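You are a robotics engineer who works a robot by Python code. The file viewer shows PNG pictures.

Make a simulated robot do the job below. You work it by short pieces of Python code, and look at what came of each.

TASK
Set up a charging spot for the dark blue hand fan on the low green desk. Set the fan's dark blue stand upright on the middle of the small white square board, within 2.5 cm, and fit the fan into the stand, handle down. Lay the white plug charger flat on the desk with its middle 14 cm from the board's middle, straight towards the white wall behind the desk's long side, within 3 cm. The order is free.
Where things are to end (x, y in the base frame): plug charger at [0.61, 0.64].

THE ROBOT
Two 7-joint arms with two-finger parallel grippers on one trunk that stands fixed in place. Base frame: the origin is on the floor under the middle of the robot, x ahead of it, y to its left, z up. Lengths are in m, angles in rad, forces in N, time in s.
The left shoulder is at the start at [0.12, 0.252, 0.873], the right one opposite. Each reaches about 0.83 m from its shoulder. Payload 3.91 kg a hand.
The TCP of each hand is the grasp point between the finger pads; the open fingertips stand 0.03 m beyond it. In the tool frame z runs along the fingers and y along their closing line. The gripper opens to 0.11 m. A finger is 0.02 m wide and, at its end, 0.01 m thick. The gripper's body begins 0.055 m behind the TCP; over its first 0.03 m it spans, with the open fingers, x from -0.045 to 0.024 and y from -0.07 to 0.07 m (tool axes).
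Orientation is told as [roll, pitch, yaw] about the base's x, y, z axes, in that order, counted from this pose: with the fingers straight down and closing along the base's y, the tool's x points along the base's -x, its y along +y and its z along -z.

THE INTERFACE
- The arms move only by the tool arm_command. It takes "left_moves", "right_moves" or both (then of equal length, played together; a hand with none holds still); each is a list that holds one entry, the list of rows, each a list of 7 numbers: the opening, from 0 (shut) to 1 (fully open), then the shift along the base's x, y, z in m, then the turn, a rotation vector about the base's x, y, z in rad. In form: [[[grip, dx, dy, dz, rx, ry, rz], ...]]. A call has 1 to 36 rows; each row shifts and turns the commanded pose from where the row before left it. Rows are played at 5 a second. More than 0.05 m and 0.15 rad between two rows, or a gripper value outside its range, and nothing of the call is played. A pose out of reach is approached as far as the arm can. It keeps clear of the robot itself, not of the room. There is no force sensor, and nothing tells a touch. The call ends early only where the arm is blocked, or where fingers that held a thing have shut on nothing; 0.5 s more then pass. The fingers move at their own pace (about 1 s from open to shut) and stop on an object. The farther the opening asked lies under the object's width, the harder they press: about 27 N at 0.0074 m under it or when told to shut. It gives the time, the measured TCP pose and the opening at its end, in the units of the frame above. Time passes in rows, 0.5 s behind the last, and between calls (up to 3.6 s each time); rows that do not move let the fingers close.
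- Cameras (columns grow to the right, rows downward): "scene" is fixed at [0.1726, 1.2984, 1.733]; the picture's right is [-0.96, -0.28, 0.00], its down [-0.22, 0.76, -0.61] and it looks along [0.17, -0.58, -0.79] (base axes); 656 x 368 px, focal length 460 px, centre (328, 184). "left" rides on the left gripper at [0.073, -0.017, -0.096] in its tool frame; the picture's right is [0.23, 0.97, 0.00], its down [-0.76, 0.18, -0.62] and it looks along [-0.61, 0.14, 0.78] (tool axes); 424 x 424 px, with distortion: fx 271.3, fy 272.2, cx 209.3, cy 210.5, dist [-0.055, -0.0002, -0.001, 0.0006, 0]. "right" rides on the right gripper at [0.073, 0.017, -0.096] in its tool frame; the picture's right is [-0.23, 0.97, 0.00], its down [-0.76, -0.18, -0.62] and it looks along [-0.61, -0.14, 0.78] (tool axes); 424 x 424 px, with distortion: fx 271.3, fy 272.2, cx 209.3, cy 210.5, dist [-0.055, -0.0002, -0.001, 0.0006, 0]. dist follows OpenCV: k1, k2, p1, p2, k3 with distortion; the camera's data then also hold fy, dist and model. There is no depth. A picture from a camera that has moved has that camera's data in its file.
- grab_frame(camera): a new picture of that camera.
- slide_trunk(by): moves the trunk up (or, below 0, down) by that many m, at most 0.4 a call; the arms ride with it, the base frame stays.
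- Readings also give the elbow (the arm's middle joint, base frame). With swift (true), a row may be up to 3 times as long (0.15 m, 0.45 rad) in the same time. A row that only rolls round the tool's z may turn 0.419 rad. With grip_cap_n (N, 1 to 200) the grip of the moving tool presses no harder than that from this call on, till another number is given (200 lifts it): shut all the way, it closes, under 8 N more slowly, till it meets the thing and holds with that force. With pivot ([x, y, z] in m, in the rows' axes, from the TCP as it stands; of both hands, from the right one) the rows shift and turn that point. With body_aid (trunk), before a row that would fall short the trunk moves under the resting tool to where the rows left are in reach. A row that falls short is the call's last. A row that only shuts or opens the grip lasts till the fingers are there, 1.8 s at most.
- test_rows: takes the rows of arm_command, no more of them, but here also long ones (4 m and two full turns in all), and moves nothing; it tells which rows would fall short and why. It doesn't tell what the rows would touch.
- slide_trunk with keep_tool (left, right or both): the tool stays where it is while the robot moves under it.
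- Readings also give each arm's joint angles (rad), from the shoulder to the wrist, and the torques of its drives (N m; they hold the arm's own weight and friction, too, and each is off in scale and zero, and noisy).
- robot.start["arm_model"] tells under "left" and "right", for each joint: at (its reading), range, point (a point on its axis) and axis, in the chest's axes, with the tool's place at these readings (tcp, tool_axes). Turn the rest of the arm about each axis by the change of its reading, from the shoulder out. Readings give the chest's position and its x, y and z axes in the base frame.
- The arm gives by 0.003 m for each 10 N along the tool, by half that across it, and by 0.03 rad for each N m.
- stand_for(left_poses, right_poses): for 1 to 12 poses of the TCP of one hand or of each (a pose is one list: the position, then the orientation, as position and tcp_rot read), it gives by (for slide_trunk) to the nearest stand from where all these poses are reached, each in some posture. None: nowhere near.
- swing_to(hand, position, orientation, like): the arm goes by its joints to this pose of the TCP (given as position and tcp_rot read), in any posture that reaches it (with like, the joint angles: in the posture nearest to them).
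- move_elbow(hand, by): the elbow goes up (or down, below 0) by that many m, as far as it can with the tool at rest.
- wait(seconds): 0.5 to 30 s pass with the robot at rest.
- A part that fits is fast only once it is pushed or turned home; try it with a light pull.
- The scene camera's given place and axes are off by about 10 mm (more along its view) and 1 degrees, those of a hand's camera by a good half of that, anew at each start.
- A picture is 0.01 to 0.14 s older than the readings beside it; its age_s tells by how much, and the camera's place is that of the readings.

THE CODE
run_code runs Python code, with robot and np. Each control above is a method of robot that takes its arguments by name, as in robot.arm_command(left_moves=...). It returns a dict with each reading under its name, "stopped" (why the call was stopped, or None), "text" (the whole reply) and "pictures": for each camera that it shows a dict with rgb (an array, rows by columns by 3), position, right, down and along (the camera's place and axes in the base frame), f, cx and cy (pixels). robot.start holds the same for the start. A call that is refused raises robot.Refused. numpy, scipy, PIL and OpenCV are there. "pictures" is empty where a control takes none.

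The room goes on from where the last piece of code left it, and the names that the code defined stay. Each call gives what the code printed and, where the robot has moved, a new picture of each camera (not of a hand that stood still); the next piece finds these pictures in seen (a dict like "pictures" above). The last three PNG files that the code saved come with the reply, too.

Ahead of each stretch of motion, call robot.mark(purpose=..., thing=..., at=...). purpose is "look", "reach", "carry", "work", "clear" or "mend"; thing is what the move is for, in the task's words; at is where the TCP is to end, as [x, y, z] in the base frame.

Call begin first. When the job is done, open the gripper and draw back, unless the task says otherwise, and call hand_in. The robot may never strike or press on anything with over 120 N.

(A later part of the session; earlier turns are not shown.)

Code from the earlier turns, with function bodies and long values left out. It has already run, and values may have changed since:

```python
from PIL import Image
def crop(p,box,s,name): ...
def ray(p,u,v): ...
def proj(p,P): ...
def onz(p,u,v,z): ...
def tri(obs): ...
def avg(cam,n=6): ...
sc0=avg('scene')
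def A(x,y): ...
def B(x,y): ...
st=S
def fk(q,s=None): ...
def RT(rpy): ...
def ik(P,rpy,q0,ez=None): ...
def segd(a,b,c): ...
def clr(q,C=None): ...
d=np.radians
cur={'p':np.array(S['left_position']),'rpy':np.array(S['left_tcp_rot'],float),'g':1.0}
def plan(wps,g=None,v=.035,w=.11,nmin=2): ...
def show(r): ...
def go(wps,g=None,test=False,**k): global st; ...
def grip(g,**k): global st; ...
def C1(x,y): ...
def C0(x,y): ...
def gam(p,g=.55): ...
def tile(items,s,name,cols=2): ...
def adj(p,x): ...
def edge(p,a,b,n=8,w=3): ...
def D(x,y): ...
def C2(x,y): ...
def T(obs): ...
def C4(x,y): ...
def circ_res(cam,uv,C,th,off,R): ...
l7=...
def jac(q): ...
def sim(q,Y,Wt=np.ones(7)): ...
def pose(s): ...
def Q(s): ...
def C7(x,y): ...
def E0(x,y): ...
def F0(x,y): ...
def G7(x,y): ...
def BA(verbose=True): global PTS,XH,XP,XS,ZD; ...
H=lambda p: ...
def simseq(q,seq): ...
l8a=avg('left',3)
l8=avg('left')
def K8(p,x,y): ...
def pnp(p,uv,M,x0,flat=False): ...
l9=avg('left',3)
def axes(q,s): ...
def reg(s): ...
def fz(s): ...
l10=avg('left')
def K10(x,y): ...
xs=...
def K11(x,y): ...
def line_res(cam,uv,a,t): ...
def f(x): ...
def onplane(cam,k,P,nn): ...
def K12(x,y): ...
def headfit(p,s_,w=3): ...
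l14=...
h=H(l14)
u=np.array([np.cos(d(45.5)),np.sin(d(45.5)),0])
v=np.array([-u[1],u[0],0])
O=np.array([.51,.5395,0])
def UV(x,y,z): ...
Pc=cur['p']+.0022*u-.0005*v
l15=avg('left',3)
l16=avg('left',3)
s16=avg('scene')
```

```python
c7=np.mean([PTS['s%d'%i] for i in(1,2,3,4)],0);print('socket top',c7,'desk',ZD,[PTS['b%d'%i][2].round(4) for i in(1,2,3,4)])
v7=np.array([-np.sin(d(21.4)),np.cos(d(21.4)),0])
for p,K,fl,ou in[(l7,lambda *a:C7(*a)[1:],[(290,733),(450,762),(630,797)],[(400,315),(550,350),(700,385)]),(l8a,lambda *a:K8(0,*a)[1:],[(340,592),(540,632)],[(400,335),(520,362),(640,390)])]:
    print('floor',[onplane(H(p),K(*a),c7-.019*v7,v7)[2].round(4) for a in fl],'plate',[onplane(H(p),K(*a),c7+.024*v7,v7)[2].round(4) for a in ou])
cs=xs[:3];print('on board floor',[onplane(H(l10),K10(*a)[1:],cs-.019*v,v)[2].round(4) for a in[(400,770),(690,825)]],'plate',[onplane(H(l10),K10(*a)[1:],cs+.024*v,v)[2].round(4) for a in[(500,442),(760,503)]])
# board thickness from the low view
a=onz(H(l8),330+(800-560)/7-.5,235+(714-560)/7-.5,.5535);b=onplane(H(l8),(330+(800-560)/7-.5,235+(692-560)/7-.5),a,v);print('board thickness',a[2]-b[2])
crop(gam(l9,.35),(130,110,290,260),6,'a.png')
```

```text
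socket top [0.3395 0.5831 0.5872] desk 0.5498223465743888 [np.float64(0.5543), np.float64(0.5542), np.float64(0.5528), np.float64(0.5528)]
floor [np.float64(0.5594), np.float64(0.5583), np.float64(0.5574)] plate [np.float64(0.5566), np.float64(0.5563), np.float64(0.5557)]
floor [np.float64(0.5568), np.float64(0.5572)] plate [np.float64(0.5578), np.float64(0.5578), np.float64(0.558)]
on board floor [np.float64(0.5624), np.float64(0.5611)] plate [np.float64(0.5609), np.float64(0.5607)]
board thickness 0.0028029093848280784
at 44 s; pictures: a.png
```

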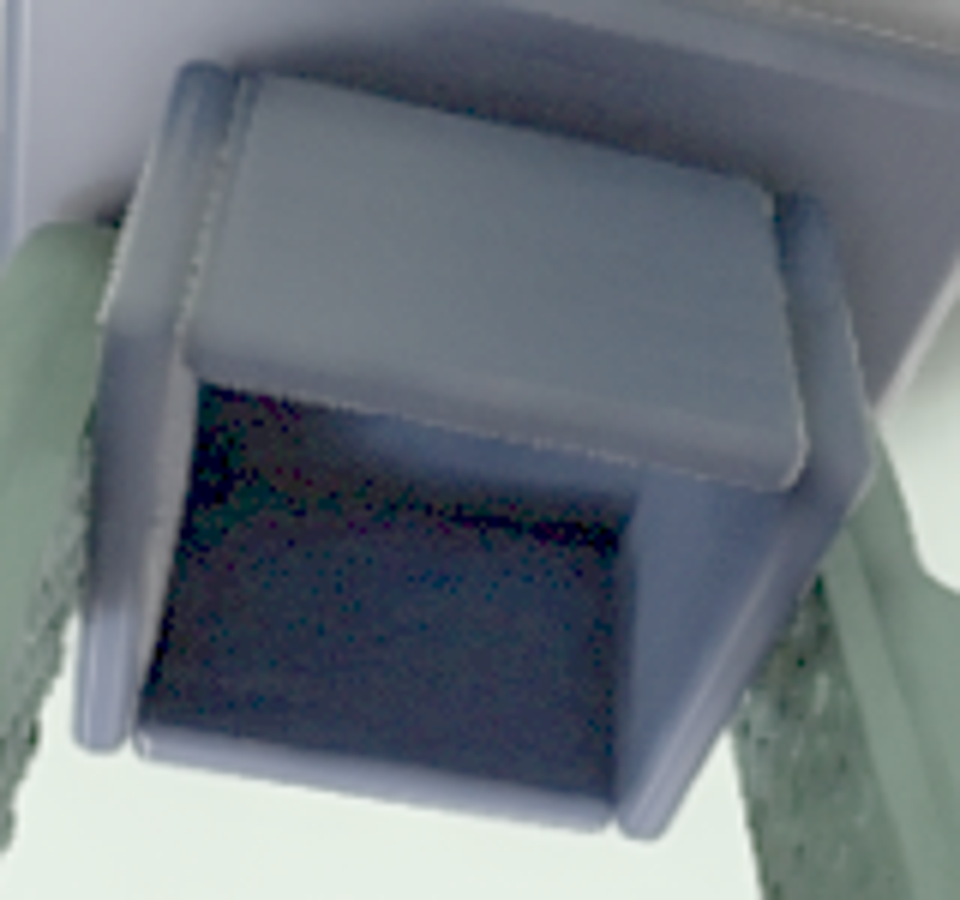

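```python
robot.mark(purpose='work',thing='dark blue hand fan',at=[float(Pc[0]),float(Pc[1]),.746])
r=go([(np.r_[Pc[:2],.737],cur['rpy'])],v=.003)
robot.grab_frame(camera='left');l17=avg('left',3);print(fz(st))
crop(gam(l17,.5),(150,0,290,120),8,'a.png')
```

```text
{'stopped': None, 'time': 44.8, 'left_position': [0.5112, 0.5386, 0.7482], 'left_tcp_rot': [-0.002, -0.135, -2.349], 'left_gripper_width': 0.0317, 'left_joint angles': [-0.654, 1.805, 1.541, 1.47, 1.709, -1.796, -2.196], 'left_joint torques': [4.88, 2.77, 0.22, 0.09, -0.23, 0.81, -0.28], 'left_elbow': [0.225, 0.5679, 0.8919], 'chest position': [0.1035, -0.0009, 0.8867]}
(array([-5.78,  0.1 , -6.6 ,  0.03, -0.25,  0.82, -0.28]), np.float64(17.0))
at 45 s; pictures: scene, a.png
```

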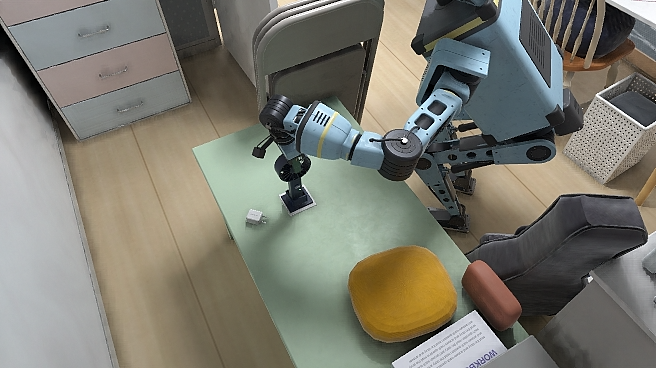

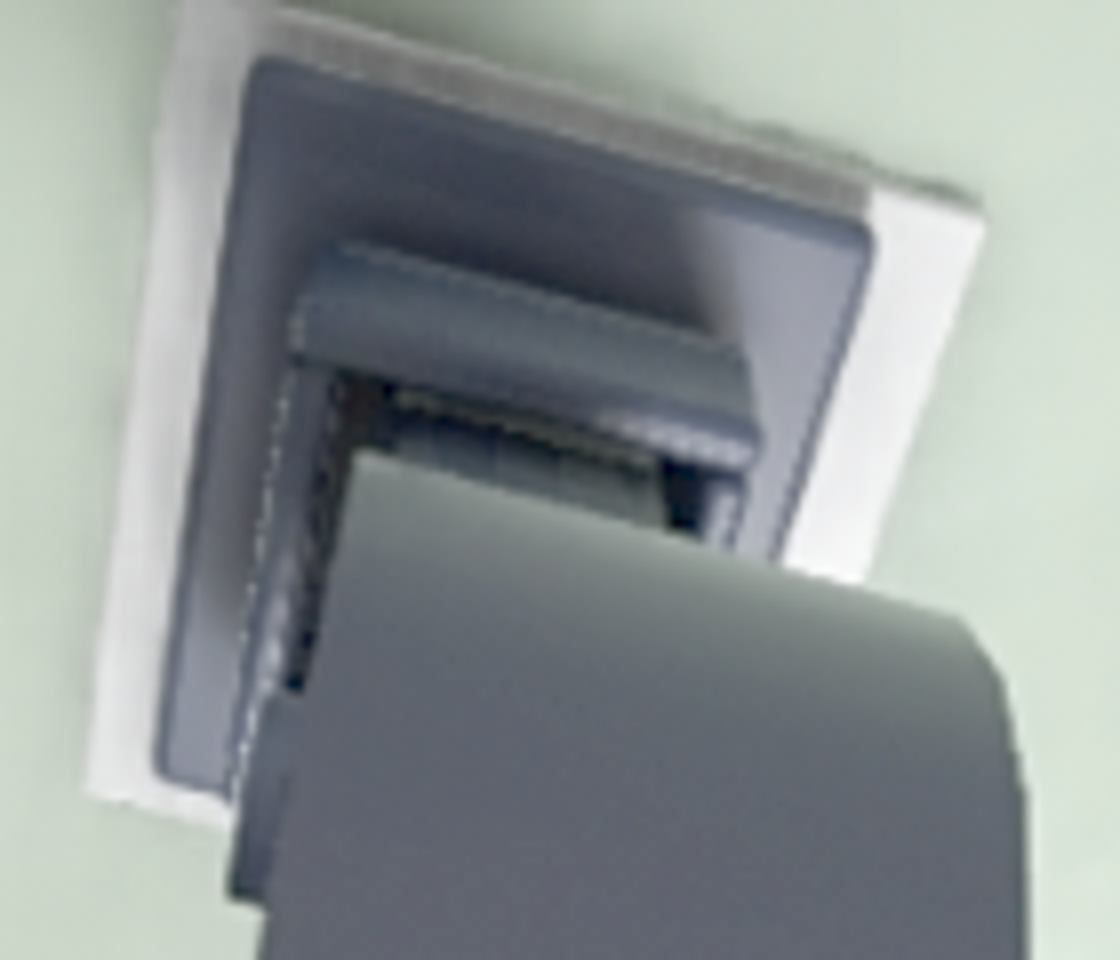

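```python
robot.mark(purpose='clear',thing='dark blue hand fan',at=[.42,.45,.85])
r=robot.arm_command(left_moves=[[[0,0,0,.006,0,0,0],[0,0,0,.0045,0,0,0],[0,0,0,0,0,0,0],[.8,0,0,0,0,0,0]]]);st=r;show(r)
cur['p']=cur['p']+[0,0,.0105];cur['g']=.8
W=[([.495,.523,.825],d([0,-2,-134.5])),([.42,.45,.85],d([0,8,-134.5]))]
rows,Y,g=plan(W,v=.025);t=robot.test_rows(left_moves=[rows])['text'];print(len(rows),t);simseq(Q(st),[('c',W)])
if 'every row' in t and st['left_gripper_width']>.07:
    r=go(W,v=.025)
s18=avg('scene');crop(gam(s18,.6),(235,130,335,235),10,'b.png')
```

```text
{'stopped': None, 'time': 46.1, 'left_position': [0.5109, 0.5398, 0.7474], 'left_tcp_rot': [-0.002, -0.14, -2.349], 'left_gripper_width': 0.0879, 'left_joint angles': [-0.648, 1.803, 1.534, 1.473, 1.712, -1.796, -2.194], 'left_joint torques': [12.27, 3.39, 5.81, -0.54, 0.1, -0.05, -0.25], 'left_elbow': [0.223, 0.5696, 0.8906], 'chest position': [0.1064, -0.0003, 0.8856]}
10 every row is in reach
c [-0.41  1.65  1.69  2.1   1.74 -1.99 -1.73] elbow [0.171 0.581 0.898] clr [0.134 0.167 0.152] lim 0.01 5
{'stopped': None, 'time': 48.6, 'left_position': [0.4192, 0.4497, 0.8503], 'left_tcp_rot': [0.001, 0.142, -2.347], 'left_gripper_width': 0.0879, 'left_joint angles': [-0.346, 1.651, 1.623, 2.096, 1.738, -1.988, -1.735], 'left_joint torques': [8.17, 6.7, 4.91, -2.12, -0.05, -0.07, -0.29], 'left_elbow': [0.1668, 0.5832, 0.8975], 'chest position': [0.1065, -0.0003, 0.8856]}
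at 49 s; pictures: scene, left, b.png
```

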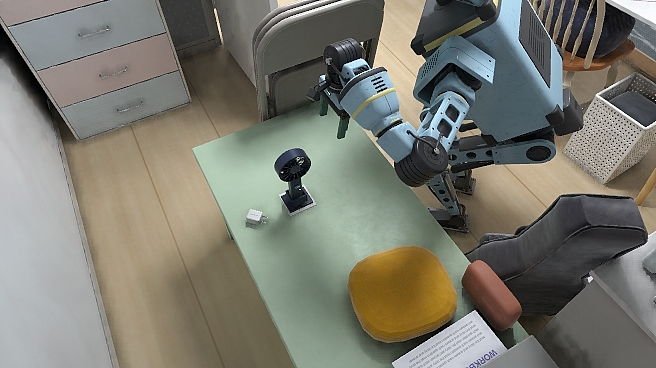

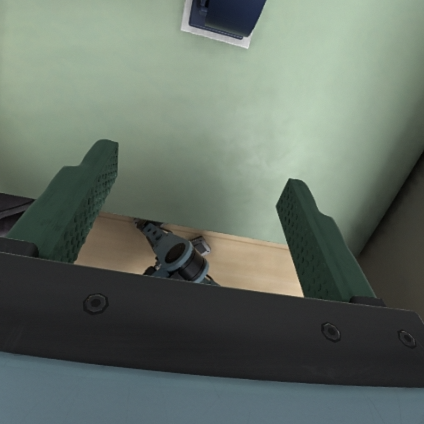

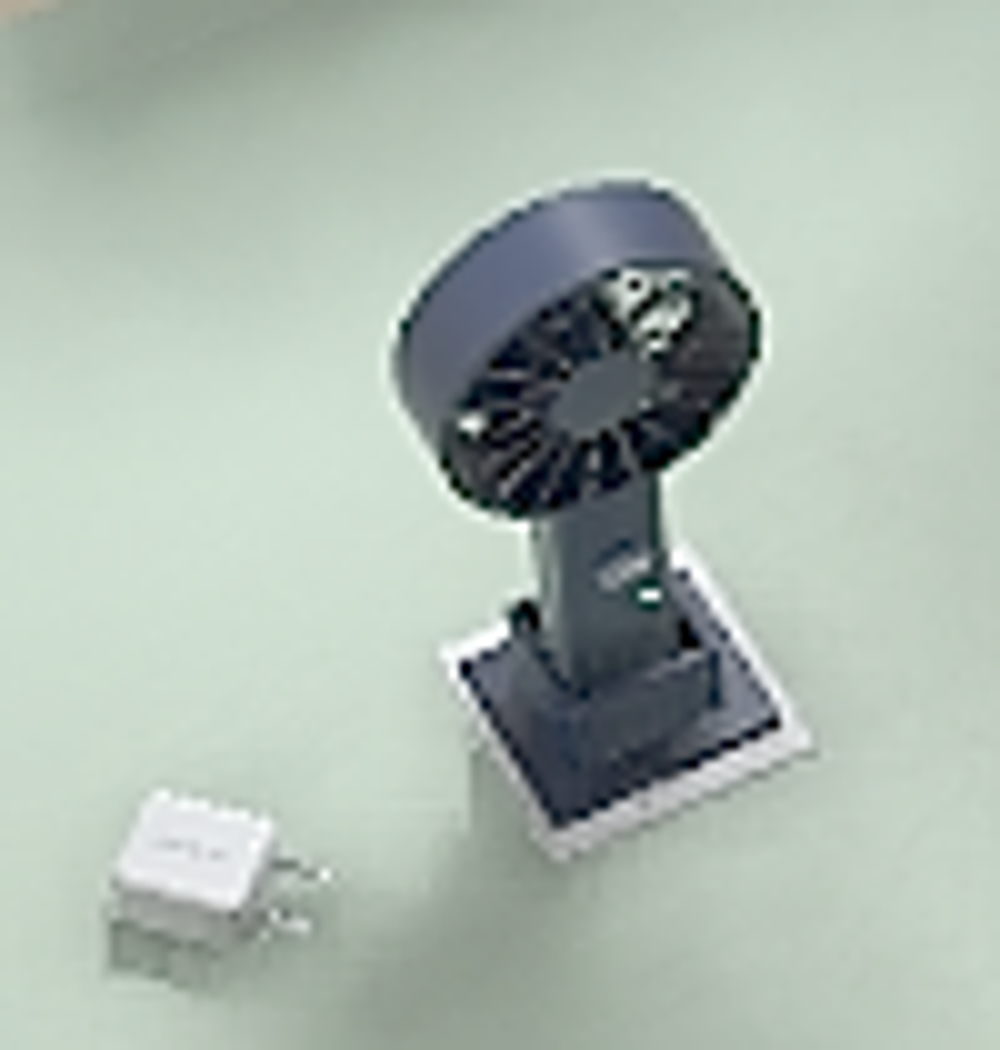

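```python
hs=H(s18);Z=lambda x,y,z:onz(hs,235+x/10-.5,130+y/10-.5,z)
b=(Z(438,652,.553)+Z(815,745,.553))/2;sd=(Z(458,665,.56)+Z(780,716,.56))/2;ch=Z(195,850,.576)
print('board',b,'stand',sd,'charger',ch,'dist',np.linalg.norm((ch-b)[:2]),np.degrees(np.arctan2(*(ch-b)[1::-1])),'head',Z(600,398,.7255)-.016*v)
Image.fromarray(np.vstack([sc0['rgb'],s18['rgb']])).resize((984,1104)).save('a.png')
```

```text
board [0.5094 0.5386 0.553 ] stand [0.5104 0.5409 0.56  ] charger [0.608  0.6419 0.576 ] dist 0.14280782232842315 46.343951053849864 head [0.5108 0.5438 0.7255]
at 49 s; pictures: a.png
```

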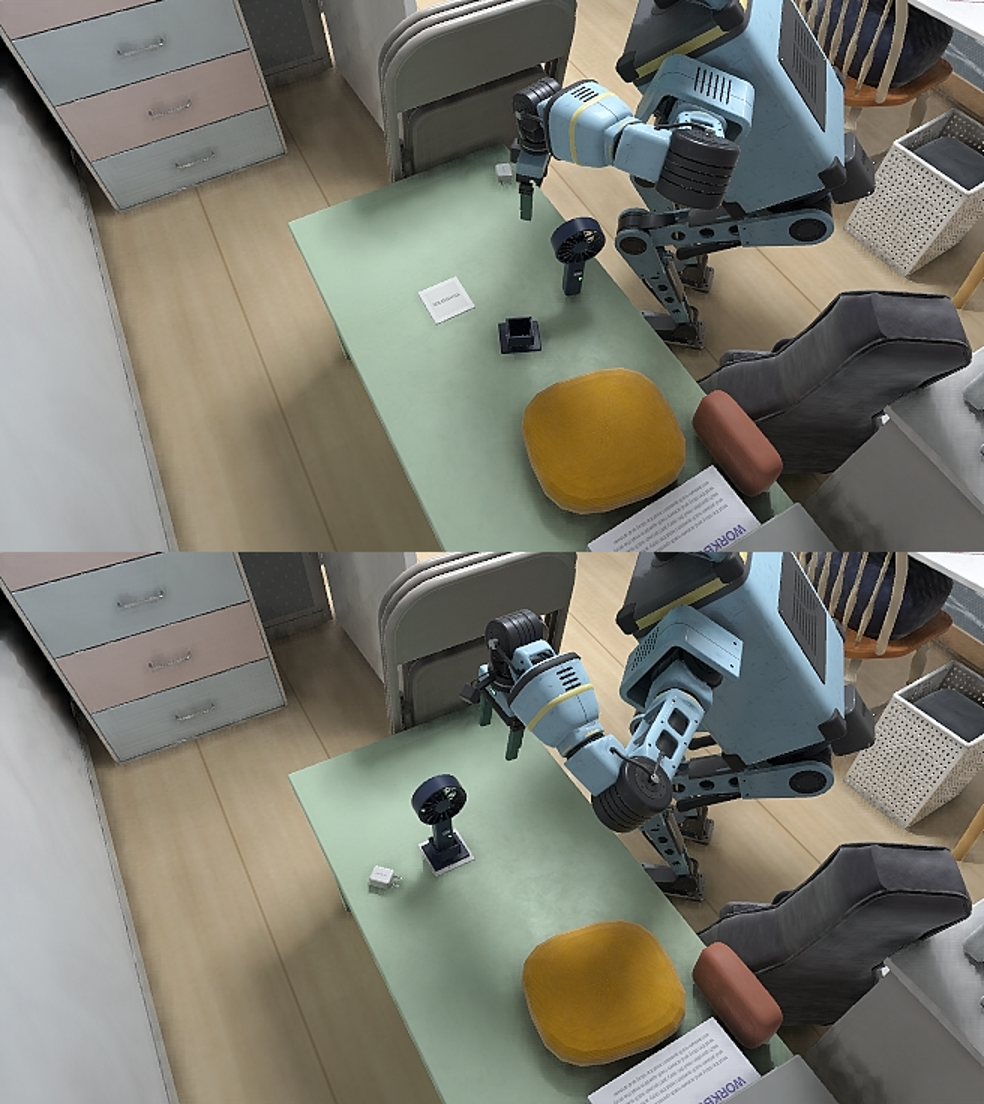

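Request:
hand_in()

```text
Handed in.
```

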